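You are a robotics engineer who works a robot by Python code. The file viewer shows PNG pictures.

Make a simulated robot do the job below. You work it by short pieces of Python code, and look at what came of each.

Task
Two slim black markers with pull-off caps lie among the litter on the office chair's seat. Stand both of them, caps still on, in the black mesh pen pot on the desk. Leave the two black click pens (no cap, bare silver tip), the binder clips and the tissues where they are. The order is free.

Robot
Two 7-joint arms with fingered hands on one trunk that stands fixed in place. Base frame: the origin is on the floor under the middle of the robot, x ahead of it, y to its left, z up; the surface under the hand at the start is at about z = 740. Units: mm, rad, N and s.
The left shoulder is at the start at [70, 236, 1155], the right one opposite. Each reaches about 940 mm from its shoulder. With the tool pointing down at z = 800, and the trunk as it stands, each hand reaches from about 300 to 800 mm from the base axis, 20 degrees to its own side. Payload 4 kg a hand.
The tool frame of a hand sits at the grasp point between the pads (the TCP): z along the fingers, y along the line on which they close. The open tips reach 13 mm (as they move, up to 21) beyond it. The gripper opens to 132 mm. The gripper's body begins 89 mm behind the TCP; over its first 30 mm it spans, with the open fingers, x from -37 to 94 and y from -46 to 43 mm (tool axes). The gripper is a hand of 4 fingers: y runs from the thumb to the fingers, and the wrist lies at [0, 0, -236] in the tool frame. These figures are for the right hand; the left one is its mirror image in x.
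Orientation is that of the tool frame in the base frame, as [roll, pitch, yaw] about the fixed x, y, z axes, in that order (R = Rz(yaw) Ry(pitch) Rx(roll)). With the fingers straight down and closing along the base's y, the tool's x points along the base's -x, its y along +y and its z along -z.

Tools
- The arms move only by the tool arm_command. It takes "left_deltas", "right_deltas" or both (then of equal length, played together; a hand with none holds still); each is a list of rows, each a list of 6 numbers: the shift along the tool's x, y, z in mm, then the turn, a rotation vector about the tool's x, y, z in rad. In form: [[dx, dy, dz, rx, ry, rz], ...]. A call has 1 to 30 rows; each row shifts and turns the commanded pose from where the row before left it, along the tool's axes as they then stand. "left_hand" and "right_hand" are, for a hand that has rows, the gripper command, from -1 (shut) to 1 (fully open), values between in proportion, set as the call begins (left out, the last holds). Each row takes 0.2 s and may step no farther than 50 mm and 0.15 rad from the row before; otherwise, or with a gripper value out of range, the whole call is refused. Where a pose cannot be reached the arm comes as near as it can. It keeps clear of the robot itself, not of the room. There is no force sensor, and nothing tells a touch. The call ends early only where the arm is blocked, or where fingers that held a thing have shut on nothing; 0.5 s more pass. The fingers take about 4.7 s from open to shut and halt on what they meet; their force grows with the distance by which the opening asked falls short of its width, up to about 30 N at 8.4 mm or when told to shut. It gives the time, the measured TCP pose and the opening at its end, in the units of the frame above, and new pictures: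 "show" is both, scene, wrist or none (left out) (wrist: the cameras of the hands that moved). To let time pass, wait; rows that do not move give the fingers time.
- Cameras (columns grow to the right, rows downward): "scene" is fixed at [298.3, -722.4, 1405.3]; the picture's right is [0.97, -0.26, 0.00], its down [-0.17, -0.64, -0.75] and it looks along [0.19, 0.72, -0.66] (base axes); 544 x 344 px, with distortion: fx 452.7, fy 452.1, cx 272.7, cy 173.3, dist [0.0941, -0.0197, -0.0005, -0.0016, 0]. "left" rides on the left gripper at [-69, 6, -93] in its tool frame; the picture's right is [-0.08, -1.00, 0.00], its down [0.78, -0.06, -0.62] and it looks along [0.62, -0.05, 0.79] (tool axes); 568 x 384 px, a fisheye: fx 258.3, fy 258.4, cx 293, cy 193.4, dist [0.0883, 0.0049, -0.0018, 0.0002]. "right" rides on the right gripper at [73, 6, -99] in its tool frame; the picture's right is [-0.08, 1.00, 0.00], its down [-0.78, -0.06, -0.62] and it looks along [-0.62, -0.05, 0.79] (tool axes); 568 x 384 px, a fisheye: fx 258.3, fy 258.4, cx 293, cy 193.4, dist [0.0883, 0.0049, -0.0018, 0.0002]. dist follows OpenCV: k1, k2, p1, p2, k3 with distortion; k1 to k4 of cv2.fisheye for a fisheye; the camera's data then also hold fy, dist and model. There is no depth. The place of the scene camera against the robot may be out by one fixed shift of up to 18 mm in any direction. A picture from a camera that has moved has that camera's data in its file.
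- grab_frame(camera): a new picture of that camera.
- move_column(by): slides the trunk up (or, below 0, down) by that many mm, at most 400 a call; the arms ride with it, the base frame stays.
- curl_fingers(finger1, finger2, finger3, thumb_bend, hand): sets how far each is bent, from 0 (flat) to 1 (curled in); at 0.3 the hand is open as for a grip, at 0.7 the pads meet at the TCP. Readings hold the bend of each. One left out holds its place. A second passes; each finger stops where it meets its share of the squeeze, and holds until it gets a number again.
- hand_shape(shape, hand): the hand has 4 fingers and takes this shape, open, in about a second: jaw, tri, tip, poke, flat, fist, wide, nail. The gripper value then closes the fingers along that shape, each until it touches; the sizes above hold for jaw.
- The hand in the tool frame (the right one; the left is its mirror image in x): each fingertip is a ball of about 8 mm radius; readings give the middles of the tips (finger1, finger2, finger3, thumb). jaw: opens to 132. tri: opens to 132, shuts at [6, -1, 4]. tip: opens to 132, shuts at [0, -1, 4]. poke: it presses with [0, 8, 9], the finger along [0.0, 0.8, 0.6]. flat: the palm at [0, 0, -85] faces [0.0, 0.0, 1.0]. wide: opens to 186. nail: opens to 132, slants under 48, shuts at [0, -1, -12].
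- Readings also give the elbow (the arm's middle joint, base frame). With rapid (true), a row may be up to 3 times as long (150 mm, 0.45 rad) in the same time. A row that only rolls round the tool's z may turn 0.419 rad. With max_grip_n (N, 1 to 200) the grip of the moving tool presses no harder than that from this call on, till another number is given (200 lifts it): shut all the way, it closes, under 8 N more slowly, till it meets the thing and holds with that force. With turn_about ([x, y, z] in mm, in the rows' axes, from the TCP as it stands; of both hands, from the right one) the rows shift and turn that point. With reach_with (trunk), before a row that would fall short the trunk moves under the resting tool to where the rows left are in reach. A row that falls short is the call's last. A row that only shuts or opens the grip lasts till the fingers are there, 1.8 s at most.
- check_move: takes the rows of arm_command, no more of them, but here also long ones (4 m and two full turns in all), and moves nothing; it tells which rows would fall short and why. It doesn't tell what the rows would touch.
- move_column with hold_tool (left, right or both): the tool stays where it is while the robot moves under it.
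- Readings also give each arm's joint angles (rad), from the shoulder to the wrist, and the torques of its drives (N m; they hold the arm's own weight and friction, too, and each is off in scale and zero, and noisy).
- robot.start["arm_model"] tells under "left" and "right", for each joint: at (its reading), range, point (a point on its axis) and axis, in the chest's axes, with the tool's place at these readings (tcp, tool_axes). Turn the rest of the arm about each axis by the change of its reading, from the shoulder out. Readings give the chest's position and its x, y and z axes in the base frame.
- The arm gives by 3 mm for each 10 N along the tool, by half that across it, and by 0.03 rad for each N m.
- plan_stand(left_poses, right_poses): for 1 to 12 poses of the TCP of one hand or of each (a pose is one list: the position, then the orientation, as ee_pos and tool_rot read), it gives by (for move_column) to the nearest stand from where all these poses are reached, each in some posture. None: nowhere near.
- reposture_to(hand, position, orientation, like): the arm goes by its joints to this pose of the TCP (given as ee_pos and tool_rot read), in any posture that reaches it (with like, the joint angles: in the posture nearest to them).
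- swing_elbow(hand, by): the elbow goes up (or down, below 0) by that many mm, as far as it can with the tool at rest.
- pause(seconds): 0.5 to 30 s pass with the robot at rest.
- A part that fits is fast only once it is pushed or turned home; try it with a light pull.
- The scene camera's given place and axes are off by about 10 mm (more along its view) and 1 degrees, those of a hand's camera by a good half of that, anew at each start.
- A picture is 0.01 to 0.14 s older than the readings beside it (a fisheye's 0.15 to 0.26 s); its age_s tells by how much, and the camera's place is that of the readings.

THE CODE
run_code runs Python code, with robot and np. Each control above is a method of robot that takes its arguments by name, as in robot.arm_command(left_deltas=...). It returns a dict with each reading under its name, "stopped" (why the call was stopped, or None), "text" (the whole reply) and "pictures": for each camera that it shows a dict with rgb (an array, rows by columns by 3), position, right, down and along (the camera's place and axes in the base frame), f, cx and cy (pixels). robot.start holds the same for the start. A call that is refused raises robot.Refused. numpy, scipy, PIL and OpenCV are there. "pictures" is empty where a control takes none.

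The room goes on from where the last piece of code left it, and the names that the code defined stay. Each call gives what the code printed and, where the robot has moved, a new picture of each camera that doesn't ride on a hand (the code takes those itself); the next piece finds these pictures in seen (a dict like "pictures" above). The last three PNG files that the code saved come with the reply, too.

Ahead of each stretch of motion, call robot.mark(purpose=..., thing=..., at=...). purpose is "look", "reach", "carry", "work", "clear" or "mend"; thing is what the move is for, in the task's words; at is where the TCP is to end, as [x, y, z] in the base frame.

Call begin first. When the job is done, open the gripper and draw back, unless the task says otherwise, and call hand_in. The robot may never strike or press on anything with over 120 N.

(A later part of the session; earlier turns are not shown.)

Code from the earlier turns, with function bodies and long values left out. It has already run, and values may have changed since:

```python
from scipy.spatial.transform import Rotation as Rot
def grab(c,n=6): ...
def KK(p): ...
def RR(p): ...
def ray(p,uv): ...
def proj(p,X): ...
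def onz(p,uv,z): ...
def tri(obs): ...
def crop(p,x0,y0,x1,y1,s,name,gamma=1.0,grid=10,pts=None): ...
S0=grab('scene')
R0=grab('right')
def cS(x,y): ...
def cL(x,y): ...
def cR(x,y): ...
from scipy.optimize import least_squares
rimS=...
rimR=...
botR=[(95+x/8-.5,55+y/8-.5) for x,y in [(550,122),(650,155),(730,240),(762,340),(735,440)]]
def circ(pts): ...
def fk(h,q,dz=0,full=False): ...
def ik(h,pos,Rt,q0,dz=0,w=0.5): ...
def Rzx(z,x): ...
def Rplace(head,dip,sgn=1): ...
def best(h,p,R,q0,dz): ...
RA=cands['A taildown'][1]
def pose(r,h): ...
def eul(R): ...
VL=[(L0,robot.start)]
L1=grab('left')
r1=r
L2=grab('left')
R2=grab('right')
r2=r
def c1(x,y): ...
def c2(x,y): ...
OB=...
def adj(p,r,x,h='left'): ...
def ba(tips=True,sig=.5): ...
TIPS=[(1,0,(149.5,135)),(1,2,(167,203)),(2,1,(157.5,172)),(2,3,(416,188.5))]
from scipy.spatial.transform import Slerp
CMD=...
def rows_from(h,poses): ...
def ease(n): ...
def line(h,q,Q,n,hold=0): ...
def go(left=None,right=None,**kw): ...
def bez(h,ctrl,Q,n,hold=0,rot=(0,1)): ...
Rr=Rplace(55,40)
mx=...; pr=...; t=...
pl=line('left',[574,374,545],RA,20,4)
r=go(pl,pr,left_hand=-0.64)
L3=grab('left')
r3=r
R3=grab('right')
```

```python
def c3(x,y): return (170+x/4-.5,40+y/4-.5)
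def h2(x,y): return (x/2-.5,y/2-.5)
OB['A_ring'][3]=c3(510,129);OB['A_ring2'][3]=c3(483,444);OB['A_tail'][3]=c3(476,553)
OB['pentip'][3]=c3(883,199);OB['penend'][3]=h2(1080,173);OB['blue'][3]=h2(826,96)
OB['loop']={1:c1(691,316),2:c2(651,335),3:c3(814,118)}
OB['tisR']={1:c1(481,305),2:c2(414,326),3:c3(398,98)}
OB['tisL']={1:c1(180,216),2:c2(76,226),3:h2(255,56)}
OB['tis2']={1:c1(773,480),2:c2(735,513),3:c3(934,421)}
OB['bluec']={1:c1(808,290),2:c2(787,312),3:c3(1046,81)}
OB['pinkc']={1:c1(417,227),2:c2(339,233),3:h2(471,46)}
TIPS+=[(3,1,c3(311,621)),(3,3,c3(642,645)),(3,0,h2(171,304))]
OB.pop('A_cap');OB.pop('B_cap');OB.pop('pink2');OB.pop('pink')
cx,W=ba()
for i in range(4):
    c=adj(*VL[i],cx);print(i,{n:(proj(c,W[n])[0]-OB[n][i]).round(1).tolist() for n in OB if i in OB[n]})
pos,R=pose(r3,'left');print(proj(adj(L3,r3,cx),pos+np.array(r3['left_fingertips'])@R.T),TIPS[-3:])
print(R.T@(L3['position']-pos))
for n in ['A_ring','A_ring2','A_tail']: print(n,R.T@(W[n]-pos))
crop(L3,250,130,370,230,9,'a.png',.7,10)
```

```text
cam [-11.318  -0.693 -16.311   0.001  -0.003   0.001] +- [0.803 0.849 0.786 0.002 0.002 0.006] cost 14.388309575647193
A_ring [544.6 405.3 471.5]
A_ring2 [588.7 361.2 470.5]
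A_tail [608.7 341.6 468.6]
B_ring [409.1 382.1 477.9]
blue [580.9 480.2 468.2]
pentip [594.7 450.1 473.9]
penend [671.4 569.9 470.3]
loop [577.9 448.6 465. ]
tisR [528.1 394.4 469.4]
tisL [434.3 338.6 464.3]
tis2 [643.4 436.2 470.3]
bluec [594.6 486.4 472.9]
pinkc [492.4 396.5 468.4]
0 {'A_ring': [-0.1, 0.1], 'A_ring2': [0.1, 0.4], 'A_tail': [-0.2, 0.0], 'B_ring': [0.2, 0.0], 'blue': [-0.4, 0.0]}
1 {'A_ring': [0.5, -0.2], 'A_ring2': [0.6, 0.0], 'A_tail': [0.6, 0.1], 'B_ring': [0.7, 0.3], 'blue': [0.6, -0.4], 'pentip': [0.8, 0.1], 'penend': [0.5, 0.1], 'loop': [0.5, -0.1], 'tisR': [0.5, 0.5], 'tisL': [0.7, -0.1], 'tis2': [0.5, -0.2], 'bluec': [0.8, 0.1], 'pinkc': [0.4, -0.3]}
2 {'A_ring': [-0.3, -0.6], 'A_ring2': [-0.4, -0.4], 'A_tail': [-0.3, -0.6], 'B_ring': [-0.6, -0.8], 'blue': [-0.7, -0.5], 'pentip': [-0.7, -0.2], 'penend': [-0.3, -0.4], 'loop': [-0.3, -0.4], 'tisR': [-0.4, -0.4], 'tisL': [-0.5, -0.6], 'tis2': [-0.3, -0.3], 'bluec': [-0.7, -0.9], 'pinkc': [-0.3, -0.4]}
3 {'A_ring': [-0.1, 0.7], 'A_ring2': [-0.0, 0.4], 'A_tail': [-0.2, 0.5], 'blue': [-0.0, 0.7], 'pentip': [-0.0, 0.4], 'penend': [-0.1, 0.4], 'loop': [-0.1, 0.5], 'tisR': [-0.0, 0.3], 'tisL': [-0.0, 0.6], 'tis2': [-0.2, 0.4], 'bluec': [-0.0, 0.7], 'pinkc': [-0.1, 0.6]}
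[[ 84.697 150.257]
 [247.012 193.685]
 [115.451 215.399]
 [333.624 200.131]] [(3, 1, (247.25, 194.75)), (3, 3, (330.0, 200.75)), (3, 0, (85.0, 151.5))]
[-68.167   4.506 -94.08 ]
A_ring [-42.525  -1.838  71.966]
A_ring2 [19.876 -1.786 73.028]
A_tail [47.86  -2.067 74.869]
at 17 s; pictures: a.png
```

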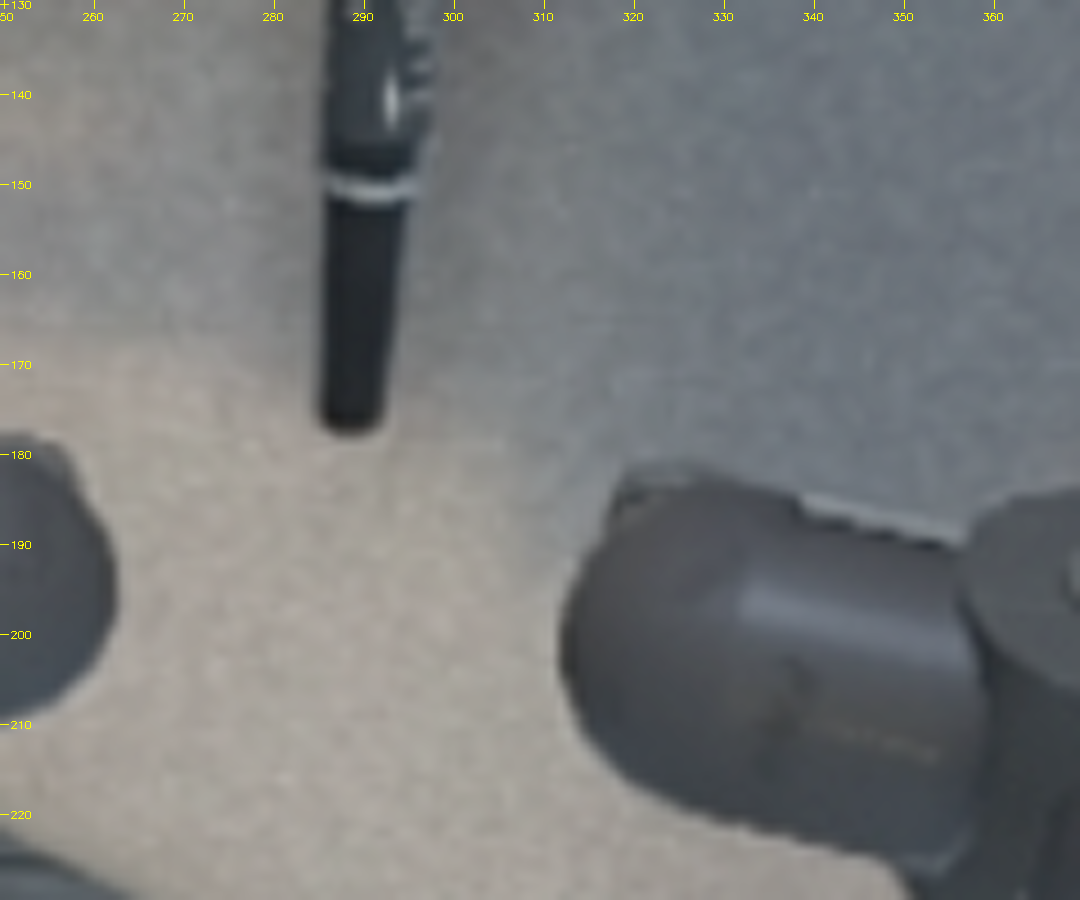

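```python
c=adj(L3,r3,cx)
for u in [(245,105),(277,148),(293,175),(340,184),(390,202),(450,210),(532,158)]:
    print(u,[(R.T@(onz(c,h2(*u),z)-pos))[:2].round() for z in (464,480,495)])
print('cap end',onz(adj(L2,r2,cx),c2(489,179),468))
```

```text
(245, 105) [array([-56., 131.]), array([-58., 120.]), array([-60., 110.])]
(277, 148) [array([-39., 120.]), array([-42., 110.]), array([-45., 101.])]
(293, 175) [array([-28., 115.]), array([-32., 105.]), array([-36.,  96.])]
(340, 184) [array([-24.,  95.]), array([-28.,  87.]), array([-33.,  80.])]
(390, 202) [array([-16.,  75.]), array([-22.,  69.]), array([-27.,  63.])]
(450, 210) [array([-14.,  51.]), array([-19.,  47.]), array([-24.,  43.])]
(532, 158) [array([-35.,  20.]), array([-39.,  19.]), array([-42.,  17.])]
cap end [509.847 439.911 468.   ]
at 17 s; pictures: none, as the robot has not moved
```

```python
robot.mark(purpose='reach',thing='first black marker',at=[581,370,461])
r=go(bez('left',[[581,369.9,520],[581,369.9,490],[581,369.9,462]],RA,8,1))
L4=grab('left');VL.append((L4,r));r4=r;S4=grab('scene')
c=adj(L4,r4,cx);uv=proj(c,[W[n] for n in W])
crop(L4,0,0,568,384,2,'l.png',.8,50,uv)
crop(L4,200,90,380,290,5,'l2.png',.7,20,uv)
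```

```text
stopped None t 18.5 cmd [581.  369.9 462. ] [ 3.142  0.    -0.785]
  left_ee_pos [580.6, 369.9, 462.7]
  left_tool_rot [3.138, 0.0, -0.785]
  left_grip_width 24.5
  left_shape nail
  left_bend [0.0, 0.68, 0.01, 0.52]
  left_fingertips [[-23.1, 103.1, -13.0], [-0.1, 20.4, -10.5], [22.1, 102.1, -11.2], [-0.1, -22.7, -11.5]]
  left_joint angles [1.424, 0.656, -2.161, 1.126, -0.899, 0.169, -0.222]
  left_joint torques [20.4, 2.09, 5.56, -2.26, -0.04, 0.07, -0.09]
  left_elbow [355.8, 429.0, 943.0]
  chest position [1.3, -0.6, 1003.7]
at 19 s; pictures: scene, l.png, l2.png
```

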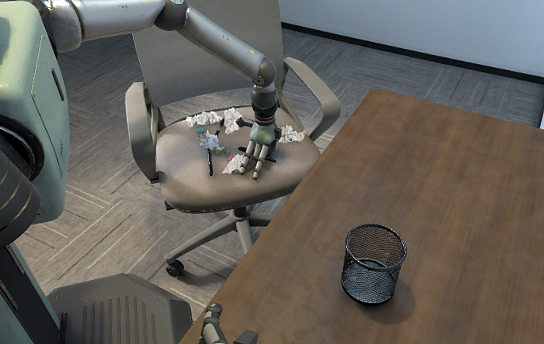

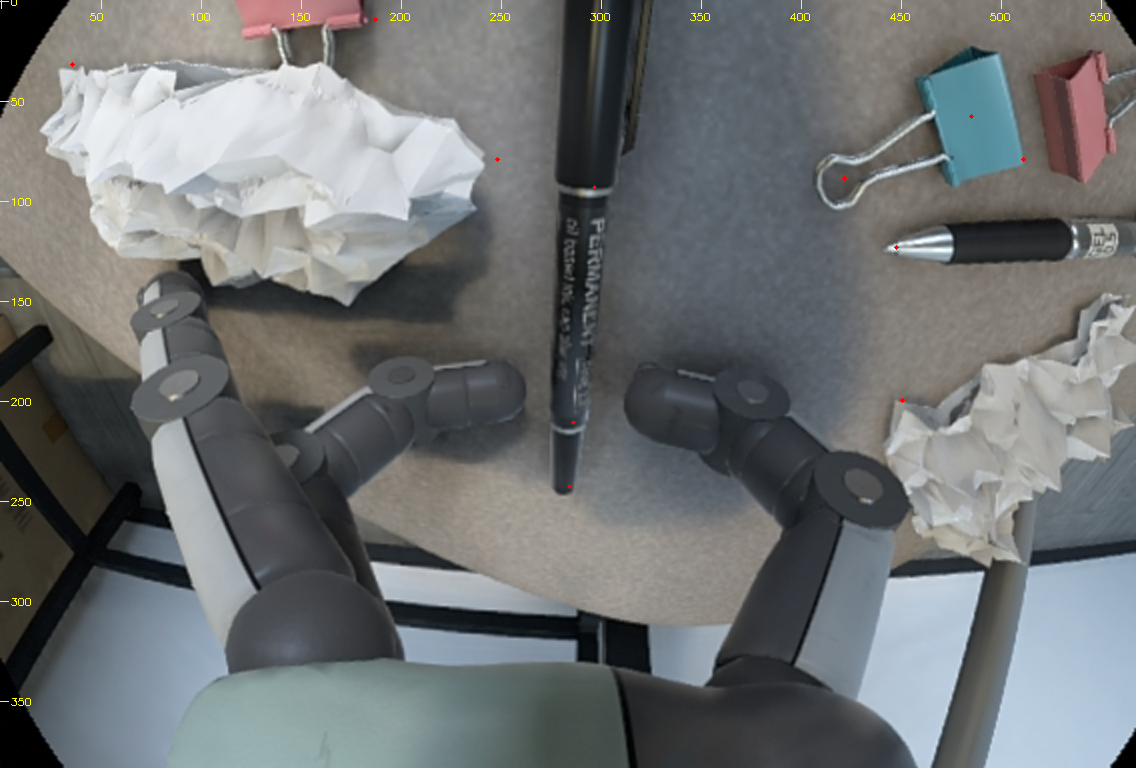

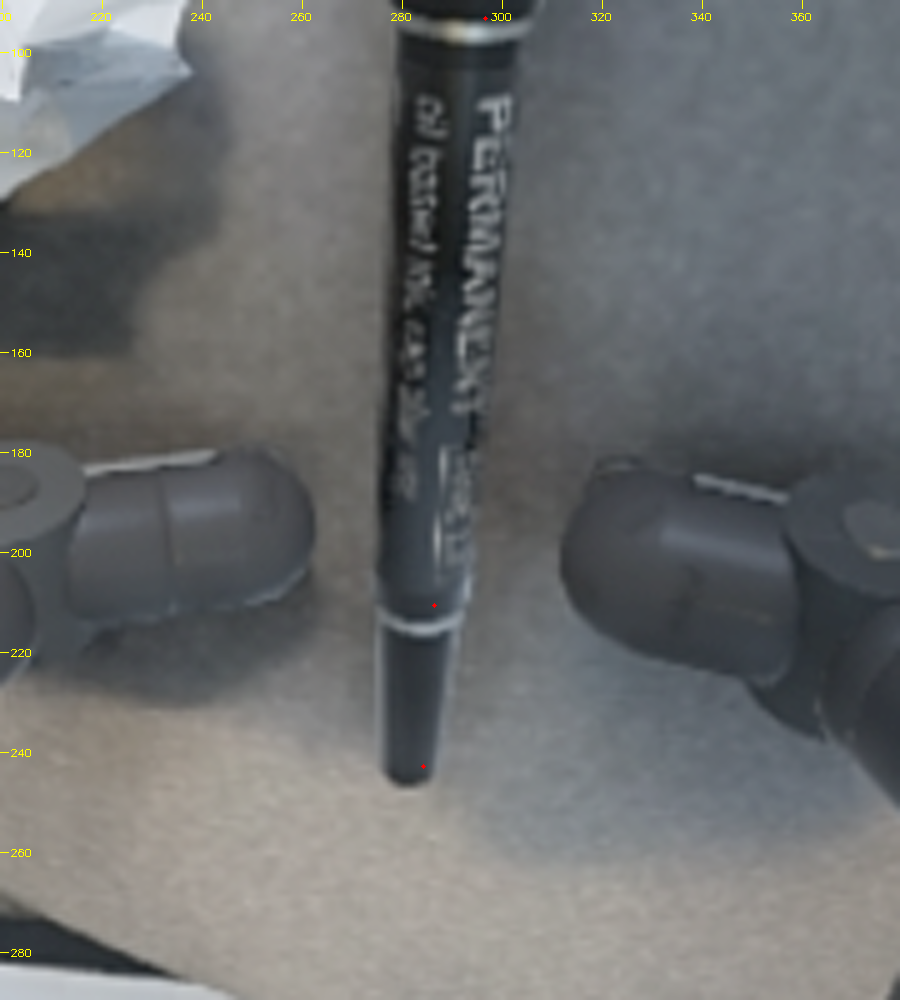

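```python
def c4(x,y): return (200+x/5-.5,90+y/5-.5)
OB['A_ring'][4]=c4(463,32);OB['A_ring2'][4]=c4(419,629);OB['A_tail'][4]=c4(408,786)
OB['pentip'][4]=h2(886,249);OB['loop'][4]=h2(836,181);OB['bluec'][4]=h2(1022,163);OB['tisR'][4]=h2(485,160);OB['tis2'][4]=h2(896,402)
TIPS=[t for t in TIPS if not (t[0]==3 and t[1]==3)]+[(3,3,(329,200.7))]
cx,W=ba()
pos,R=pose(r4,'left');print(R.T@(L4['position']-pos))
for n in ['A_ring','A_ring2','A_tail','loop','pentip']: print(n,R.T@(W[n]-pos))
c=adj(L4,r4,cx)
for a,b in [((397,60),(522,60)),((384,300),(500,300)),((380,500),(480,500))]:
    A=onz(c,c4(*a),467);B=onz(c,c4(*b),467);print(R.T@(A-pos),R.T@(B-pos))
```

```text
cam [-11.617  -1.554 -16.481  -0.002  -0.002   0.004] +- [0.763 0.769 0.782 0.002 0.002 0.006] cost 24.114582991258608
A_ring [543.6 405.6 477.2]
A_ring2 [586.9 362.2 475.9]
A_tail [606.8 342.4 472.9]
B_ring [409.3 382.6 480.3]
blue [580.9 479.7 468.6]
pentip [596.  449.6 471. ]
penend [671.9 569.1 469.9]
loop [578.3 448.1 464. ]
tisR [527.1 394.8 473.5]
tisL [434.1 338.9 465.8]
tis2 [644.1 435.4 469.4]
bluec [594.  485.4 475. ]
pinkc [492.3 396.4 469.6]
[-68.025   4.836 -93.883]
A_ring [-51.393   0.98  -14.497]
A_ring2 [  9.866   1.066 -13.206]
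A_tail [ 38.022   0.964 -10.223]
loop [-56.879 -53.656  -1.492]
pentip [-45.469 -67.199  -8.513]
[-45.249   6.851  -4.275] [-46.034  -3.571  -4.313]
[-22.232   6.979  -4.275] [-23.044  -3.735  -4.313]
[ 1.038  6.53  -4.277] [ 0.231 -3.747 -4.313]
at 19 s; pictures: none, as the robot has not moved
```

```python
r=go([([580.5,369.4,459],RA)])
L5=grab('left');r5=r
crop(L5,200,90,380,290,5,'l2.png',.7,20)
```

```text
stopped None t 19.0 cmd [580.5 369.4 459. ] [ 3.142  0.    -0.785]
  left_ee_pos [580.5, 370.7, 460.4]
  left_tool_rot [3.14, -0.001, -0.784]
  left_grip_width 24.9
  left_shape nail
  left_bend [0.0, 0.68, 0.01, 0.52]
  left_fingertips [[-23.1, 103.1, -13.0], [-0.1, 20.4, -10.5], [22.1, 102.1, -11.2], [-0.5, -21.3, -12.4]]
  left_joint angles [1.421, 0.654, -2.161, 1.122, -0.895, 0.168, -0.222]
  left_joint torques [18.35, 0.69, 4.74, -2.21, 0.13, 0.29, -0.18]
  left_elbow [351.9, 428.1, 943.2]
  chest position [0.8, -0.9, 1003.8]
at 19 s; pictures: scene, l2.png
```

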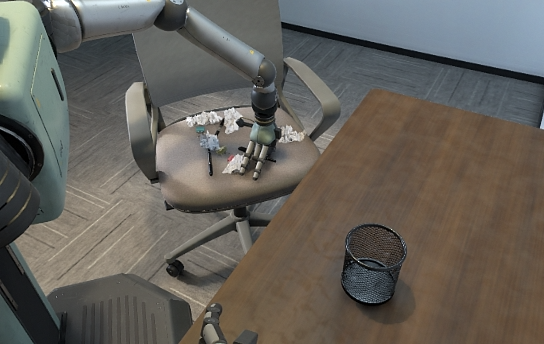

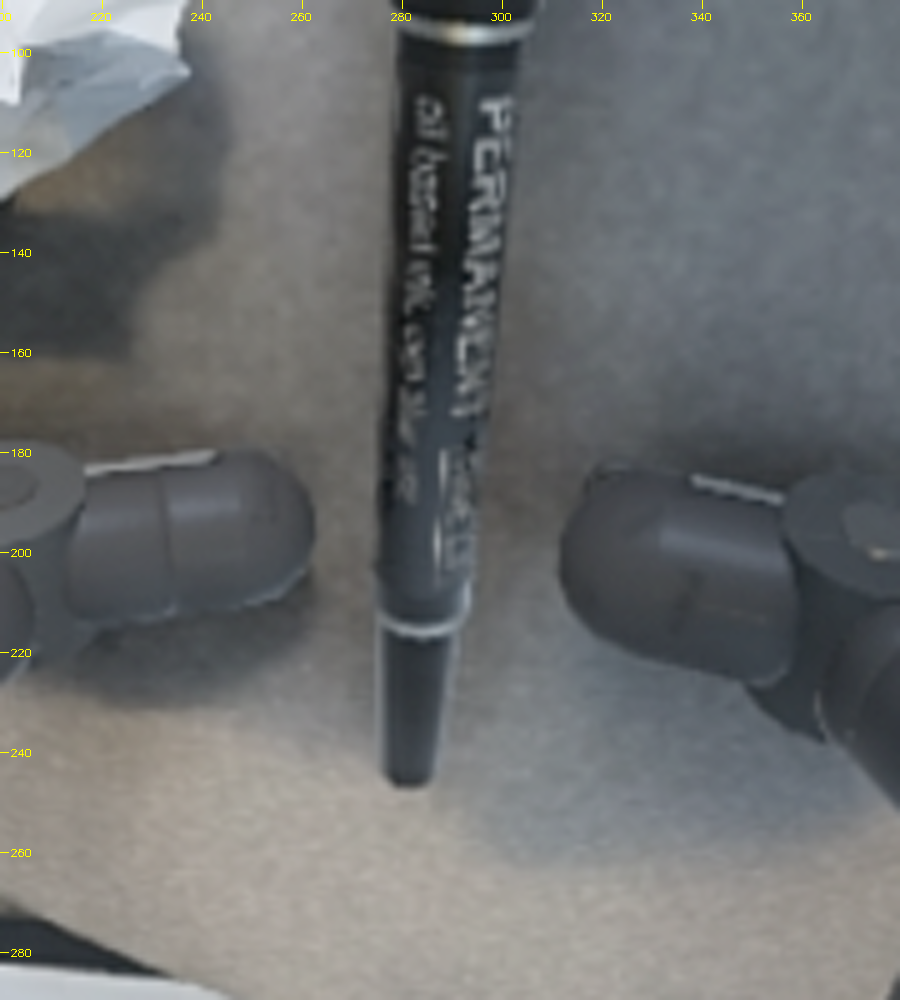

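```python
r=go([CMD['left']],left_hand=-1,max_grip_n=5)
L5=grab('left');r5=r
crop(L5,200,90,380,290,5,'l2.png',.7,20)
```

```text
stopped None t 20.7 cmd [580.5 369.4 459. ] [ 3.142  0.    -0.785]
  left_ee_pos [580.0, 369.2, 460.8]
  left_tool_rot [3.13, 0.0, -0.784]
  left_grip_width 6.9
  left_shape nail
  left_bend [0.04, 0.74, 0.04, 0.91]
  left_fingertips [[-23.1, 100.1, -10.1], [0.1, 8.7, -12.2], [22.2, 98.8, -8.4], [-0.3, -14.9, -13.7]]
  left_joint angles [1.419, 0.653, -2.161, 1.115, -0.897, 0.178, -0.225]
  left_joint torques [18.94, 2.0, 4.38, -3.35, -0.05, -0.63, -0.18]
  left_elbow [356.5, 424.0, 942.9]
  chest position [0.9, -1.0, 1003.7]
at 21 s; pictures: scene, l2.png
```

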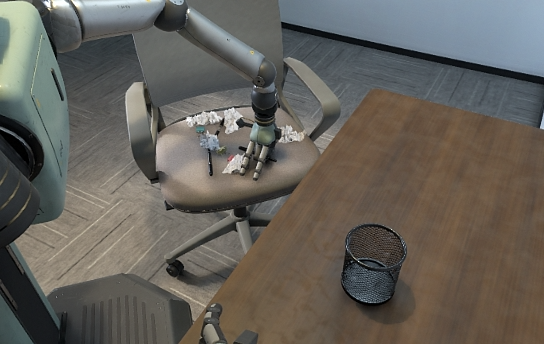

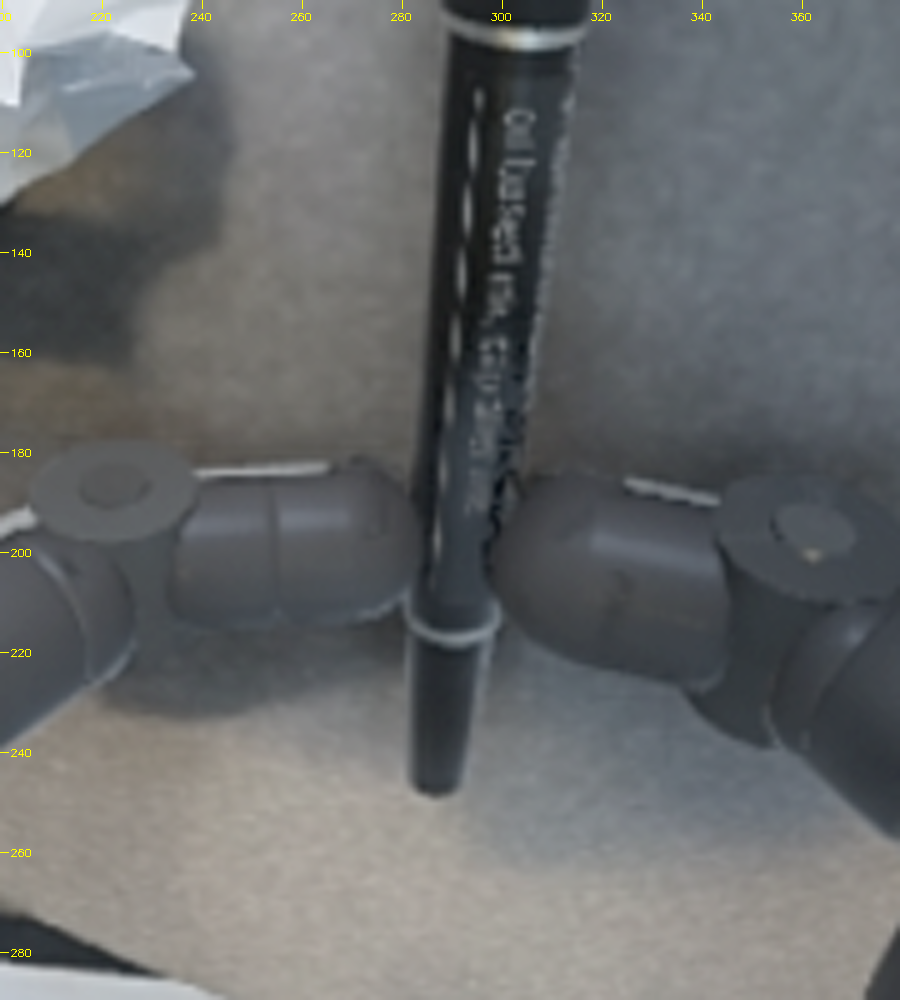

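```python
robot.mark(purpose='carry',thing='first black marker',at=[588,-324,840])
p0=CMD['left'][0]
r=go([(p0+[0,0,8*i],RA) for i in range(1,8)])
L6=grab('left');r6=r;S6=grab('scene')
crop(L6,0,0,568,384,2,'l.png',.8,50)
crop(S6,180,85,310,185,8,'s.png',.8)
```

```text
stopped None t 22.6 cmd [580.5 369.4 515. ] [ 3.142  0.    -0.785]
  left_ee_pos [579.6, 371.0, 514.1]
  left_tool_rot [3.138, -0.001, -0.783]
  left_grip_width 5.1
  left_shape nail
  left_bend [0.21, 0.74, 0.13, 0.9]
  left_fingertips [[-23.6, 83.4, 1.8], [-0.2, 9.4, -11.1], [22.6, 91.5, -1.7], [-0.2, -13.6, -13.6]]
  left_joint angles [1.531, 0.726, -2.133, 1.251, -0.995, 0.15, -0.206]
  left_joint torques [21.24, 0.3, 6.38, -2.53, -0.17, 0.15, -0.17]
  left_elbow [346.7, 447.6, 975.6]
  chest position [1.4, -0.5, 1003.7]
at 23 s; pictures: scene, l.png, s.png
```

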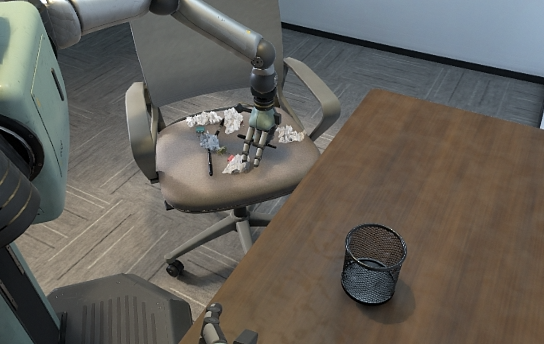

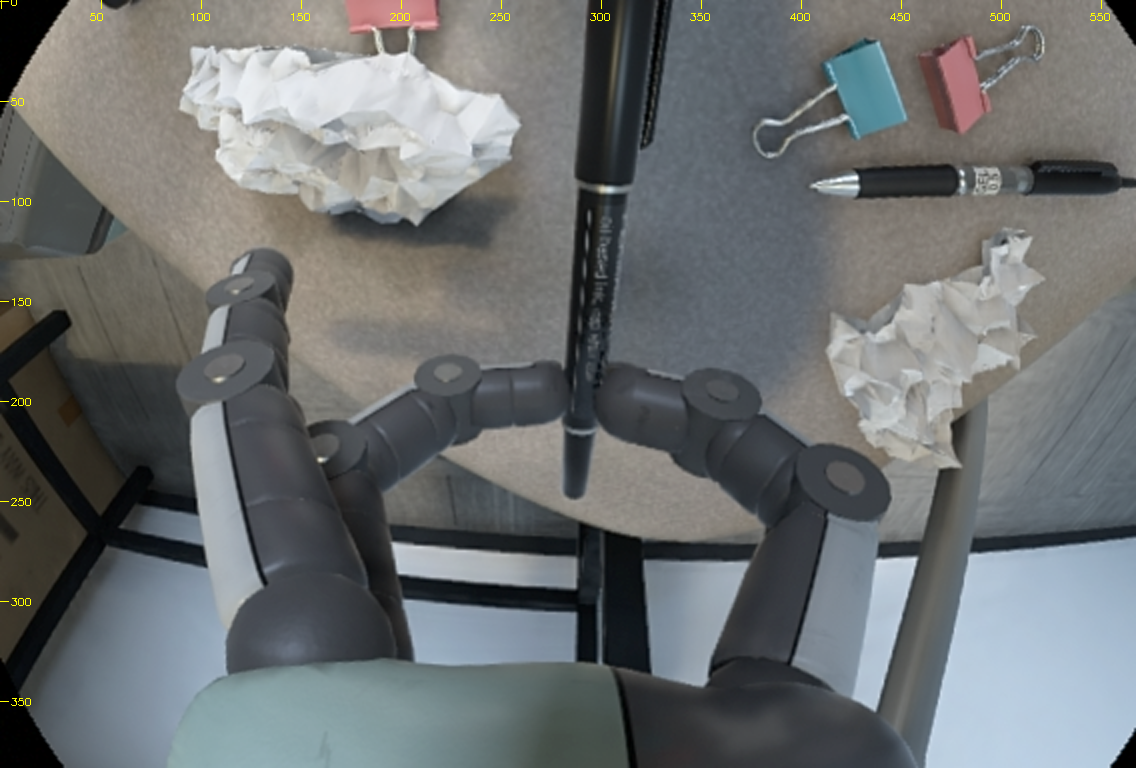

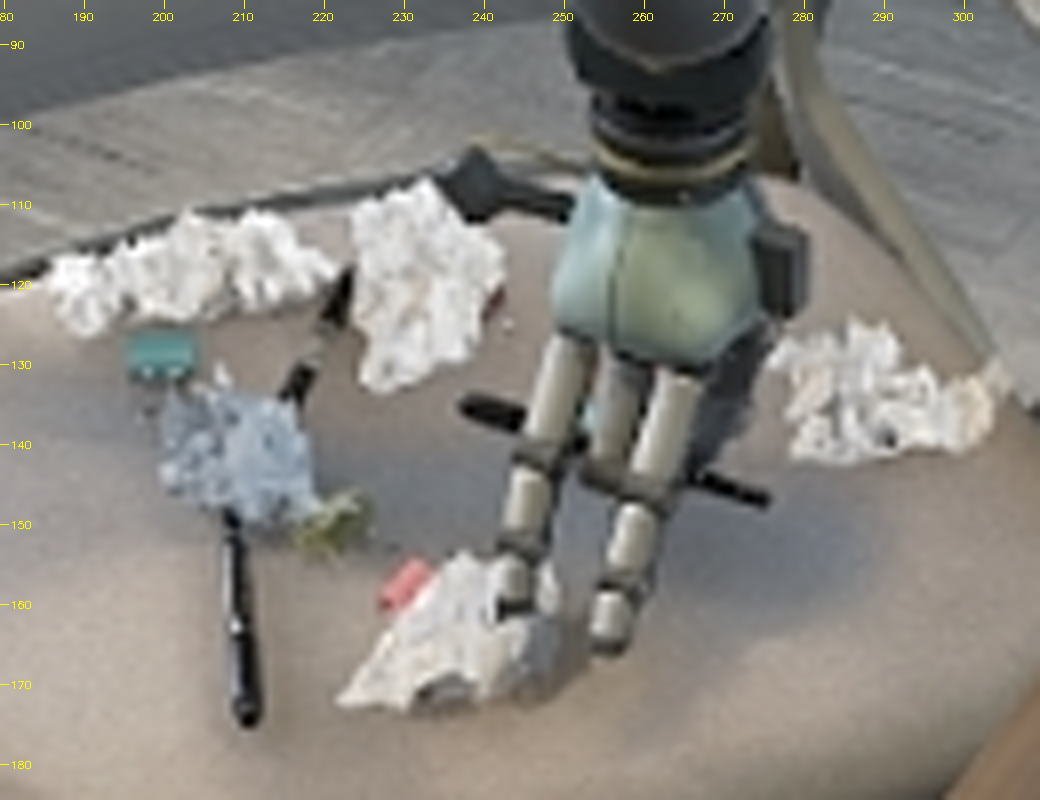

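```python
# right camera mount from its fingertips + pot rim seen in several views
tipsR=[(0,h2(888,248)),(1,h2(868,329)),(2,h2(849,394)),(3,h2(324,370))]
rimR2=[h2(*u) for u in [(76,320),(84,295),(115,283),(150,291),(185,322),(210,360),(221,395),(213,418),(185,429),(150,422),(110,393),(85,355)]]
rimR3=[h2(*u) for u in [(413,331),(440,323),(480,319),(520,319),(537,324),(515,333),(470,338),(430,337)]]
rimL1=[(40+x/8-.5,300+y/8-.5) for x,y in [(130,393),(190,402),(270,432),(350,470),(375,515),(290,490),(200,448)]]
cL1=adj(L1,r1,cx)
th=np.linspace(0,2*np.pi,721)
def f(x):
    e=[(x[:3]-[0,0,0])/10,x[3:6]/.01]
    pos,R=pose(robot.start,'right')
    for k,u in tipsR: e.append((proj(adj(R0,robot.start,x[:6],'right'),pos+R@np.array(robot.start['right_fingertips'][k]))[0]-u)/2)
    ring=np.c_[x[6]+x[9]*np.cos(th),x[7]+x[9]*np.sin(th),x[8]+0*th]
    for c,us in [(adj(R0,robot.start,x[:6],'right'),rimR),(adj(R2,r2,x[:6],'right'),rimR2),(adj(R3,r3,x[:6],'right'),rimR3),(cL1,rimL1)]:
        uv=proj(c,ring);a=uv[:-1];d=uv[1:]-a
        for u in us:
            t=np.clip(((u-a)*d).sum(1)/(d*d).sum(1),0,1);e.append([np.linalg.norm(a+d*t[:,None]-u,axis=1).min()/1.5])
    return np.concatenate(e)
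s=least_squares(f,np.r_[7,0,-10,0,0,0,576,-309,838,44],x_scale=[1,1,1,.002,.002,.002,1,1,1,1]);print(s.x,s.cost);cxr=s.x[:6];POT=s.x[6:9];PR=s.x[9]
print(circ([onz(adj(R0,robot.start,cxr,'right'),u,742) for u in botR]))
for hd in [-45,-55,-65]:
  for dip in [20,30]:
    print(hd,dip,*best('left',[588,-326,850],Rplace(hd,dip,-1),[1.8,-.1,-1.9,1.4,-.3,-.3,.6],-150))
```

```text
[   0.723   -3.839   -4.897   -0.004   -0.01     0.01   577.137 -315.481
  835.34    43.491] 5.266316125553054
(array([ 575.597, -314.6  ]), np.float64(43.657886969539845), np.float64(0.25252985772202297))
-45 20 [ 1.364 -0.058 -1.488  1.535 -0.376 -0.827  0.068] 0.0 0.34 [408. 186. 935.]
-45 30 [ 1.509 -0.133 -1.459  1.426 -0.739 -0.698  0.375] 0.01 0.27 [409. 160. 986.]
-55 20 [ 1.411  0.007 -1.526  1.526 -0.348 -0.577  0.032] 0.0 0.41 [413. 208. 950.]
-55 30 [ 1.543 -0.064 -1.512  1.432 -0.633 -0.477  0.255] 0.0 0.34 [414. 184. 996.]
-65 20 [ 1.442  0.046 -1.552  1.474 -0.327 -0.317 -0.025] 0.0 0.45 [415. 222. 960.]
-65 30 [ 1.566 -0.024 -1.549  1.39  -0.559 -0.245  0.135] 0.0 0.38 [ 416.  198. 1003.]
at 23 s; pictures: none, as the robot has not moved
```

```python
def flow(h,ctrl,Q,n,hold=0,rot=(0,1),ramp=5):
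    p,R=CMD[h];pts=np.array([p,*ctrl],float);sl=Slerp([0,1],Rot.from_matrix([R,Q]))
    t=np.linspace(0,1,600)[:,None,None];a=np.repeat(pts[None],600,0)
    while a.shape[1]>1: a=a[:,:-1]*(1-t)+a[:,1:]*t
    a=a[:,0];L=np.r_[0,np.cumsum(np.linalg.norm(np.diff(a,axis=0),axis=1))]
    i=np.arange(n)+.5;v=np.minimum(1,np.minimum(i,n-i)/ramp);ss=np.cumsum(v)/v.sum();out=[]
    for s in ss:
        u=np.clip((s-rot[0])/(rot[1]-rot[0]),0,1);u=.5*u+.5*(3*u*u-2*u**3)
        out.append((np.array([np.interp(s*L[-1],L,a[:,k]) for k in range(3)]),sl(min(u,1)).as_matrix()))
    return out+[out[-1]]*hold
def chk(pl,h='left'):
    rw=np.array(rows_from(h,pl));print('max step',np.linalg.norm(rw[:,:3],axis=1).max(),np.linalg.norm(rw[:,3:],axis=1).max())
    print(robot.check_move(**{h+'_deltas':rw.tolist()})['text'])
POT=np.array([577,-314,835.5])
RP=Rplace(-55,20,-1);hv=np.array([np.cos(np.radians(-55)),np.sin(np.radians(-55)),0])
PL=POT+33*hv+4*RP[:,1];PL[2]=847;PRE=PL+[0,0,112];print(PL,RP)
pl=flow('left',[[580,369,800],[560,250,1010],[570,-100,985],PRE],RP,29,1,(.12,.88),4)
chk(pl)
q=np.array(r['left_joint angles'])
for p,R in pl[::2]:
    q,e=ik('left',p,R,q,-150);print(p.round(),(p+R@[-99,-4,-6]).round(),q,round(e))
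```

```text
[ 592.651 -343.326  847.   ] [[ 0.196 -0.819  0.539]
 [-0.28  -0.574 -0.77 ]
 [ 0.94   0.    -0.342]]
max step 39.77023213409748 0.081046619917181
every row is in reach
left fingertips at the last pose, as now bent (base frame): [[521.0, -385.0, 937.0], [579.0, -340.0, 963.0], [521.0, -400.0, 981.0], [597.0, -325.0, 964.0]]
[580. 369. 520.] [513. 442. 526.] [ 1.538  0.719 -2.132  1.255 -1.005  0.148 -0.2  ] 0
[580. 368. 560.] [513. 441. 566.] [ 1.619  0.755 -2.119  1.329 -1.076  0.152 -0.183] 0
[579. 360. 634.] [512. 433. 640.] [ 1.761  0.793 -2.087  1.433 -1.212  0.183 -0.148] 0
[577. 341. 711.] [511. 415. 709.] [ 1.896  0.868 -2.021  1.56  -1.292  0.227 -0.113] 0
[575. 308. 783.] [510. 382. 770.] [ 2.004  0.922 -1.935  1.669 -1.33   0.284 -0.052] 0
[573. 261. 847.] [511. 333. 819.] [ 2.072  0.95  -1.837  1.77  -1.309  0.332  0.051] 0
[571. 199. 897.] [514. 269. 855.] [ 2.093  0.95  -1.738  1.868 -1.22   0.336  0.194] 0
[571. 128. 932.] [520. 193. 877.] [ 2.072  0.918 -1.653  1.955 -1.085  0.271  0.346] 0
[572.  52. 955.] [528. 110. 887.] [ 2.023  0.845 -1.595  2.015 -0.938  0.134  0.466] 0
[574. -26. 968.] [538.  24. 890.] [ 1.96   0.725 -1.568  2.032 -0.802 -0.048  0.528] 0
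[ 577. -106.  972.] [549. -62. 888.] [ 1.896  0.566 -1.567  1.993 -0.678 -0.234  0.53 ] 0
[ 581. -185.  972.] [ 559. -148.  882.] [ 1.838  0.381 -1.585  1.891 -0.558 -0.38   0.485] 0
[ 586. -264.  967.] [ 567. -230.  876.] [ 1.81   0.167 -1.603  1.712 -0.498 -0.437  0.459] 0
[ 591. -324.  961.] [ 571. -289.  870.] [ 1.799 -0.004 -1.612  1.529 -0.484 -0.43   0.448] 0
[ 593. -343.  959.] [ 573. -309.  868.] [ 1.795 -0.062 -1.615  1.459 -0.478 -0.421  0.441] 0
at 23 s; pictures: scene
```

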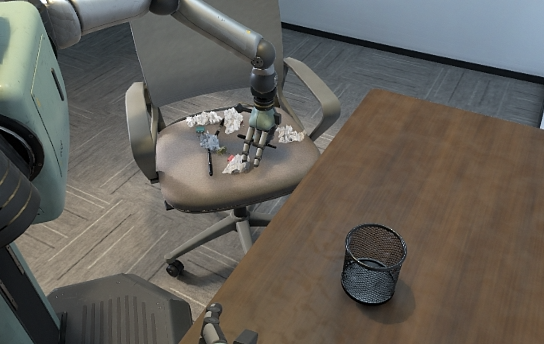

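```python
robot.mark(purpose='carry',thing='first black marker',at=PL.round().tolist())
r=go(pl)
L7=grab('left');r7=r;S7=grab('scene');R7=grab('right')
ring=np.c_[POT[0]+PR*np.cos(th[::30]),POT[1]+PR*np.sin(th[::30]),POT[2]+0*th[::30]]
crop(L7,0,0,568,384,2,'l.png',.8,50,proj(adj(L7,r,cx),ring))
crop(S7,270,60,480,320,4,'s.png',.8,20)
crop(R7,100,50,400,330,3,'r.png',.8,20,proj(adj(R7,r,cxr,'right'),ring))
```

```text
stopped None t 29.3 cmd [ 592.651 -343.326  959.   ] [-3.142 -1.222 -0.96 ]
  left_ee_pos [593.2, -343.5, 959.1]
  left_tool_rot [-3.138, -1.219, -0.965]
  left_grip_width 4.9
  left_shape nail
  left_bend [0.22, 0.74, 0.13, 0.9]
  left_fingertips [[-23.4, 82.2, 2.4], [0.1, 8.5, -10.6], [22.6, 91.5, -1.7], [-0.2, -13.6, -13.6]]
  left_joint angles [1.82, -0.049, -1.637, 1.484, -0.468, -0.414, 0.468]
  left_joint torques [20.79, 3.83, 9.69, -2.81, 1.46, -0.38, -0.06]
  left_elbow [403.1, 188.8, 1083.7]
  chest position [2.0, -3.0, 1003.5]
at 29 s; pictures: scene, l.png, s.png, r.png
```

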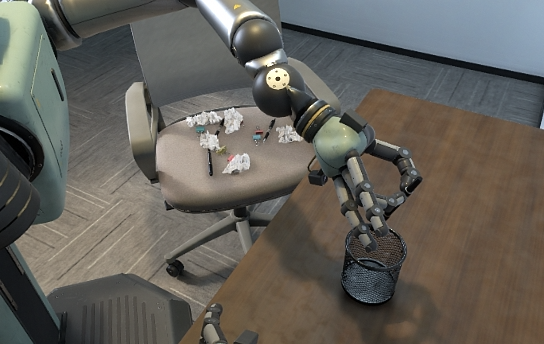

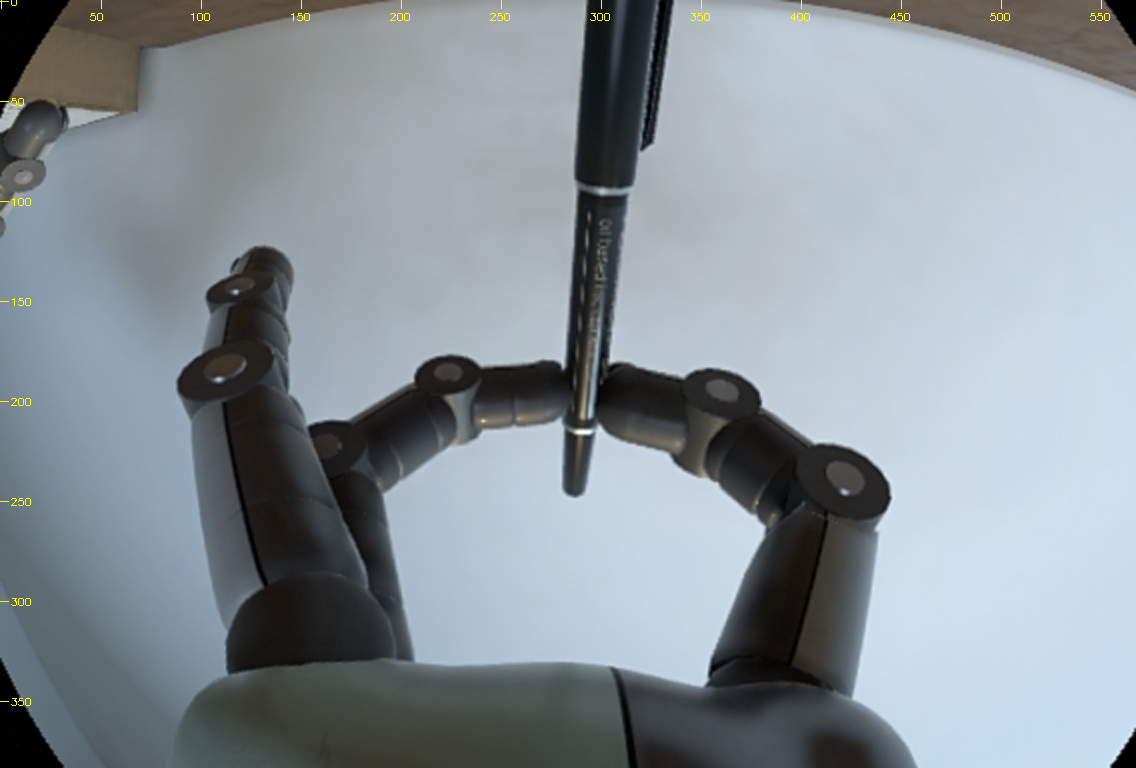

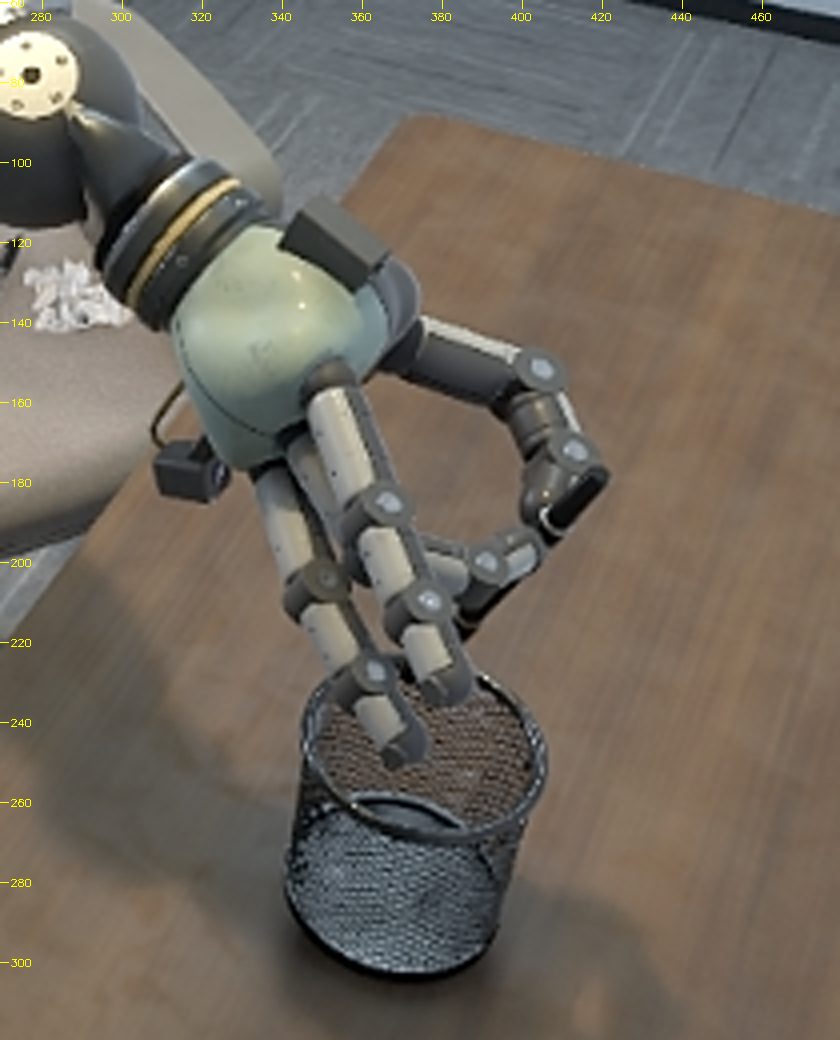

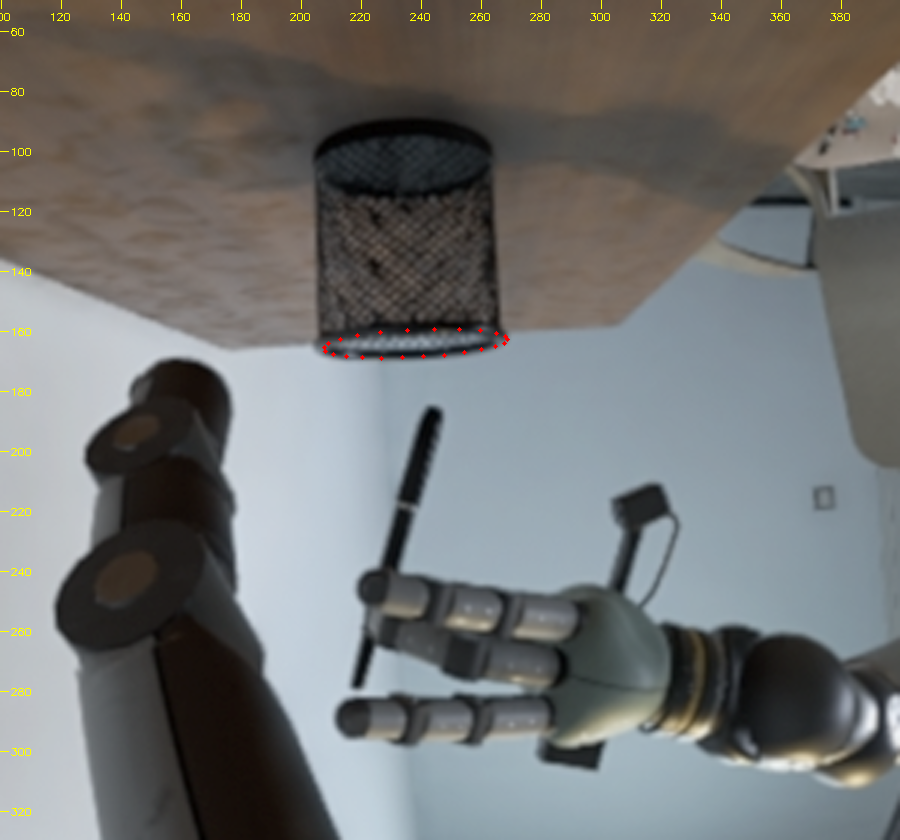

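```python
pos,R=pose(r7,'left')
def c7(x,y): return (270+x/4-.5,60+y/4-.5)
def d7(x,y): return (100+x/3-.5,50+y/3-.5)
print('tail pred',proj(S7,pos+R@[38,-2,-9]),'obs',c7(603,470))
print('ring2 pred',proj(S7,pos+R@[10,-2,-9]),'obs',c7(553,520))
print('f1 pred',proj(S7,pos+R@np.array(r7['left_fingertips'][0])),'obs',c7(408,742))
print('pot pred',proj(S7,POT),'obs',np.mean([np.min(rimS,0),np.max(rimS,0)],0))
c=adj(R7,r7,cxr,'right')
print('R: cap pred',proj(c,pos+R@[-99,-4,-6]),d7(435,406),'tail',proj(c,pos+R@[38,-2,-9]),d7(357,688))
```

```text
tail pred [[418.883 183.655]] obs (420.25, 177.0)
ring2 pred [[408.156 194.672]] obs (407.75, 189.5)
f1 pred [[371.664 247.833]] obs (371.5, 245.0)
pot pred [[375.525 247.291]] obs [375.562 246.438]
R: cap pred [[243.983 187.25 ]] (244.5, 184.83333333333334) tail [[220.175 280.99 ]] (218.5, 278.83333333333337)
at 29 s; pictures: none, as the robot has not moved
```

```python
cl=adj(L7,r7,cx)
def onx(c,r,uv,x):
    pos,R=pose(r,'left');o,d=ray(c,uv);o=R.T@(o-pos);d=R.T@d;return o+d*(x-o[0])/d[0]
J={}
for n,u,x,xc in [('f1d',(238,286),-33,-23),('f1m',(226,368),-33,-23),('f1b',(312,660),-28,-23),('f2d',(447,372),-10,0),('f2m',(330,445),-10,0),('td',(722,390),-11,0),('tm',(845,478),-11,0)]:
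    J[n]=onx(cl,r7,h2(*u),x);J[n][0]=xc;print(n,J[n].round())
def clear(p,R,tips):
    ch=[[tips[0],J['f1d'],J['f1m'],J['f1b']],[tips[1],J['f2d'],J['f2m'],[0,25,-95]],[tips[3],J['td'],J['tm'],[0,-25,-95]],[[-30,-35,-100],[-30,35,-100]]]
    out=[]
    for c in ch:
        c=np.array(c,float);X=np.concatenate([np.linspace(a,b,20) for a,b in zip(c[:-1],c[1:])])@R.T+p-POT
        rr=np.hypot(X[:,0],X[:,1])-PR;out.append(round(np.min(np.hypot(rr,np.maximum(X[:,2],0)))-2.5-10.5,1))
    return out
for z in [847,852,857]:
    for dy in [0,5,10]:
        p=PL+dy*RP[:,1];p[2]=z;print(z,dy,clear(p,RP,r7['left_fingertips']))
```

```text
f1d [-23.  75. -19.]
f1m [-23.  60. -48.]
f1b [-23.  28. -90.]
f2d [  0.  31. -15.]
f2m [  0.  49. -41.]
td [  0. -33. -16.]
tm [  0. -54. -43.]
847 0 [np.float64(9.2), np.float64(4.0), np.float64(6.6), np.float64(19.8)]
847 5 [np.float64(13.1), np.float64(3.5), np.float64(8.9), np.float64(19.8)]
847 10 [np.float64(16.9), np.float64(3.1), np.float64(11.5), np.float64(19.8)]
852 0 [np.float64(11.9), np.float64(8.9), np.float64(11.1), np.float64(22.7)]
852 5 [np.float64(15.5), np.float64(8.4), np.float64(13.0), np.float64(22.7)]
852 10 [np.float64(19.3), np.float64(8.1), np.float64(15.2), np.float64(22.7)]
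857 0 [np.float64(15.0), np.float64(13.8), np.float64(15.7), np.float64(26.1)]
857 5 [np.float64(18.5), np.float64(13.4), np.float64(17.4), np.float64(26.1)]
857 10 [np.float64(22.0), np.float64(13.1), np.float64(19.3), np.float64(26.1)]
at 29 s; pictures: none, as the robot has not moved
```

```python
p=PL+4*RP[:,1];p[2]=848;PLA=p.copy()
r=go(line('left',p,RP,8,1))
L8=grab('left');r8=r;S8=grab('scene');R8=grab('right')
crop(L8,0,0,568,384,2,'l.png',.8,50,proj(adj(L8,r,cx),ring))
crop(S8,290,160,450,320,5,'s.png',.8,20)
crop(R8,170,70,340,240,5,'r.png',.7,20)
```

```text
stopped None t 31.4 cmd [ 589.375 -345.621  848.   ] [-3.142 -1.222 -0.96 ]
  left_ee_pos [589.6, -344.1, 848.0]
  left_tool_rot [-3.138, -1.219, -0.965]
  left_grip_width 4.9
  left_shape nail
  left_bend [0.22, 0.74, 0.13, 0.9]
  left_fingertips [[-23.4, 82.2, 2.4], [0.1, 8.5, -10.6], [22.6, 91.5, -1.7], [-0.2, -13.6, -13.6]]
  left_joint angles [1.656, -0.066, -1.803, 1.491, -0.239, -0.51, 0.333]
  left_joint torques [20.56, 1.87, 9.67, -1.8, 1.62, -0.31, -0.07]
  left_elbow [412.3, 182.0, 1024.9]
  chest position [2.0, -3.0, 1003.6]
at 31 s; pictures: scene, l.png, s.png, r.png
```

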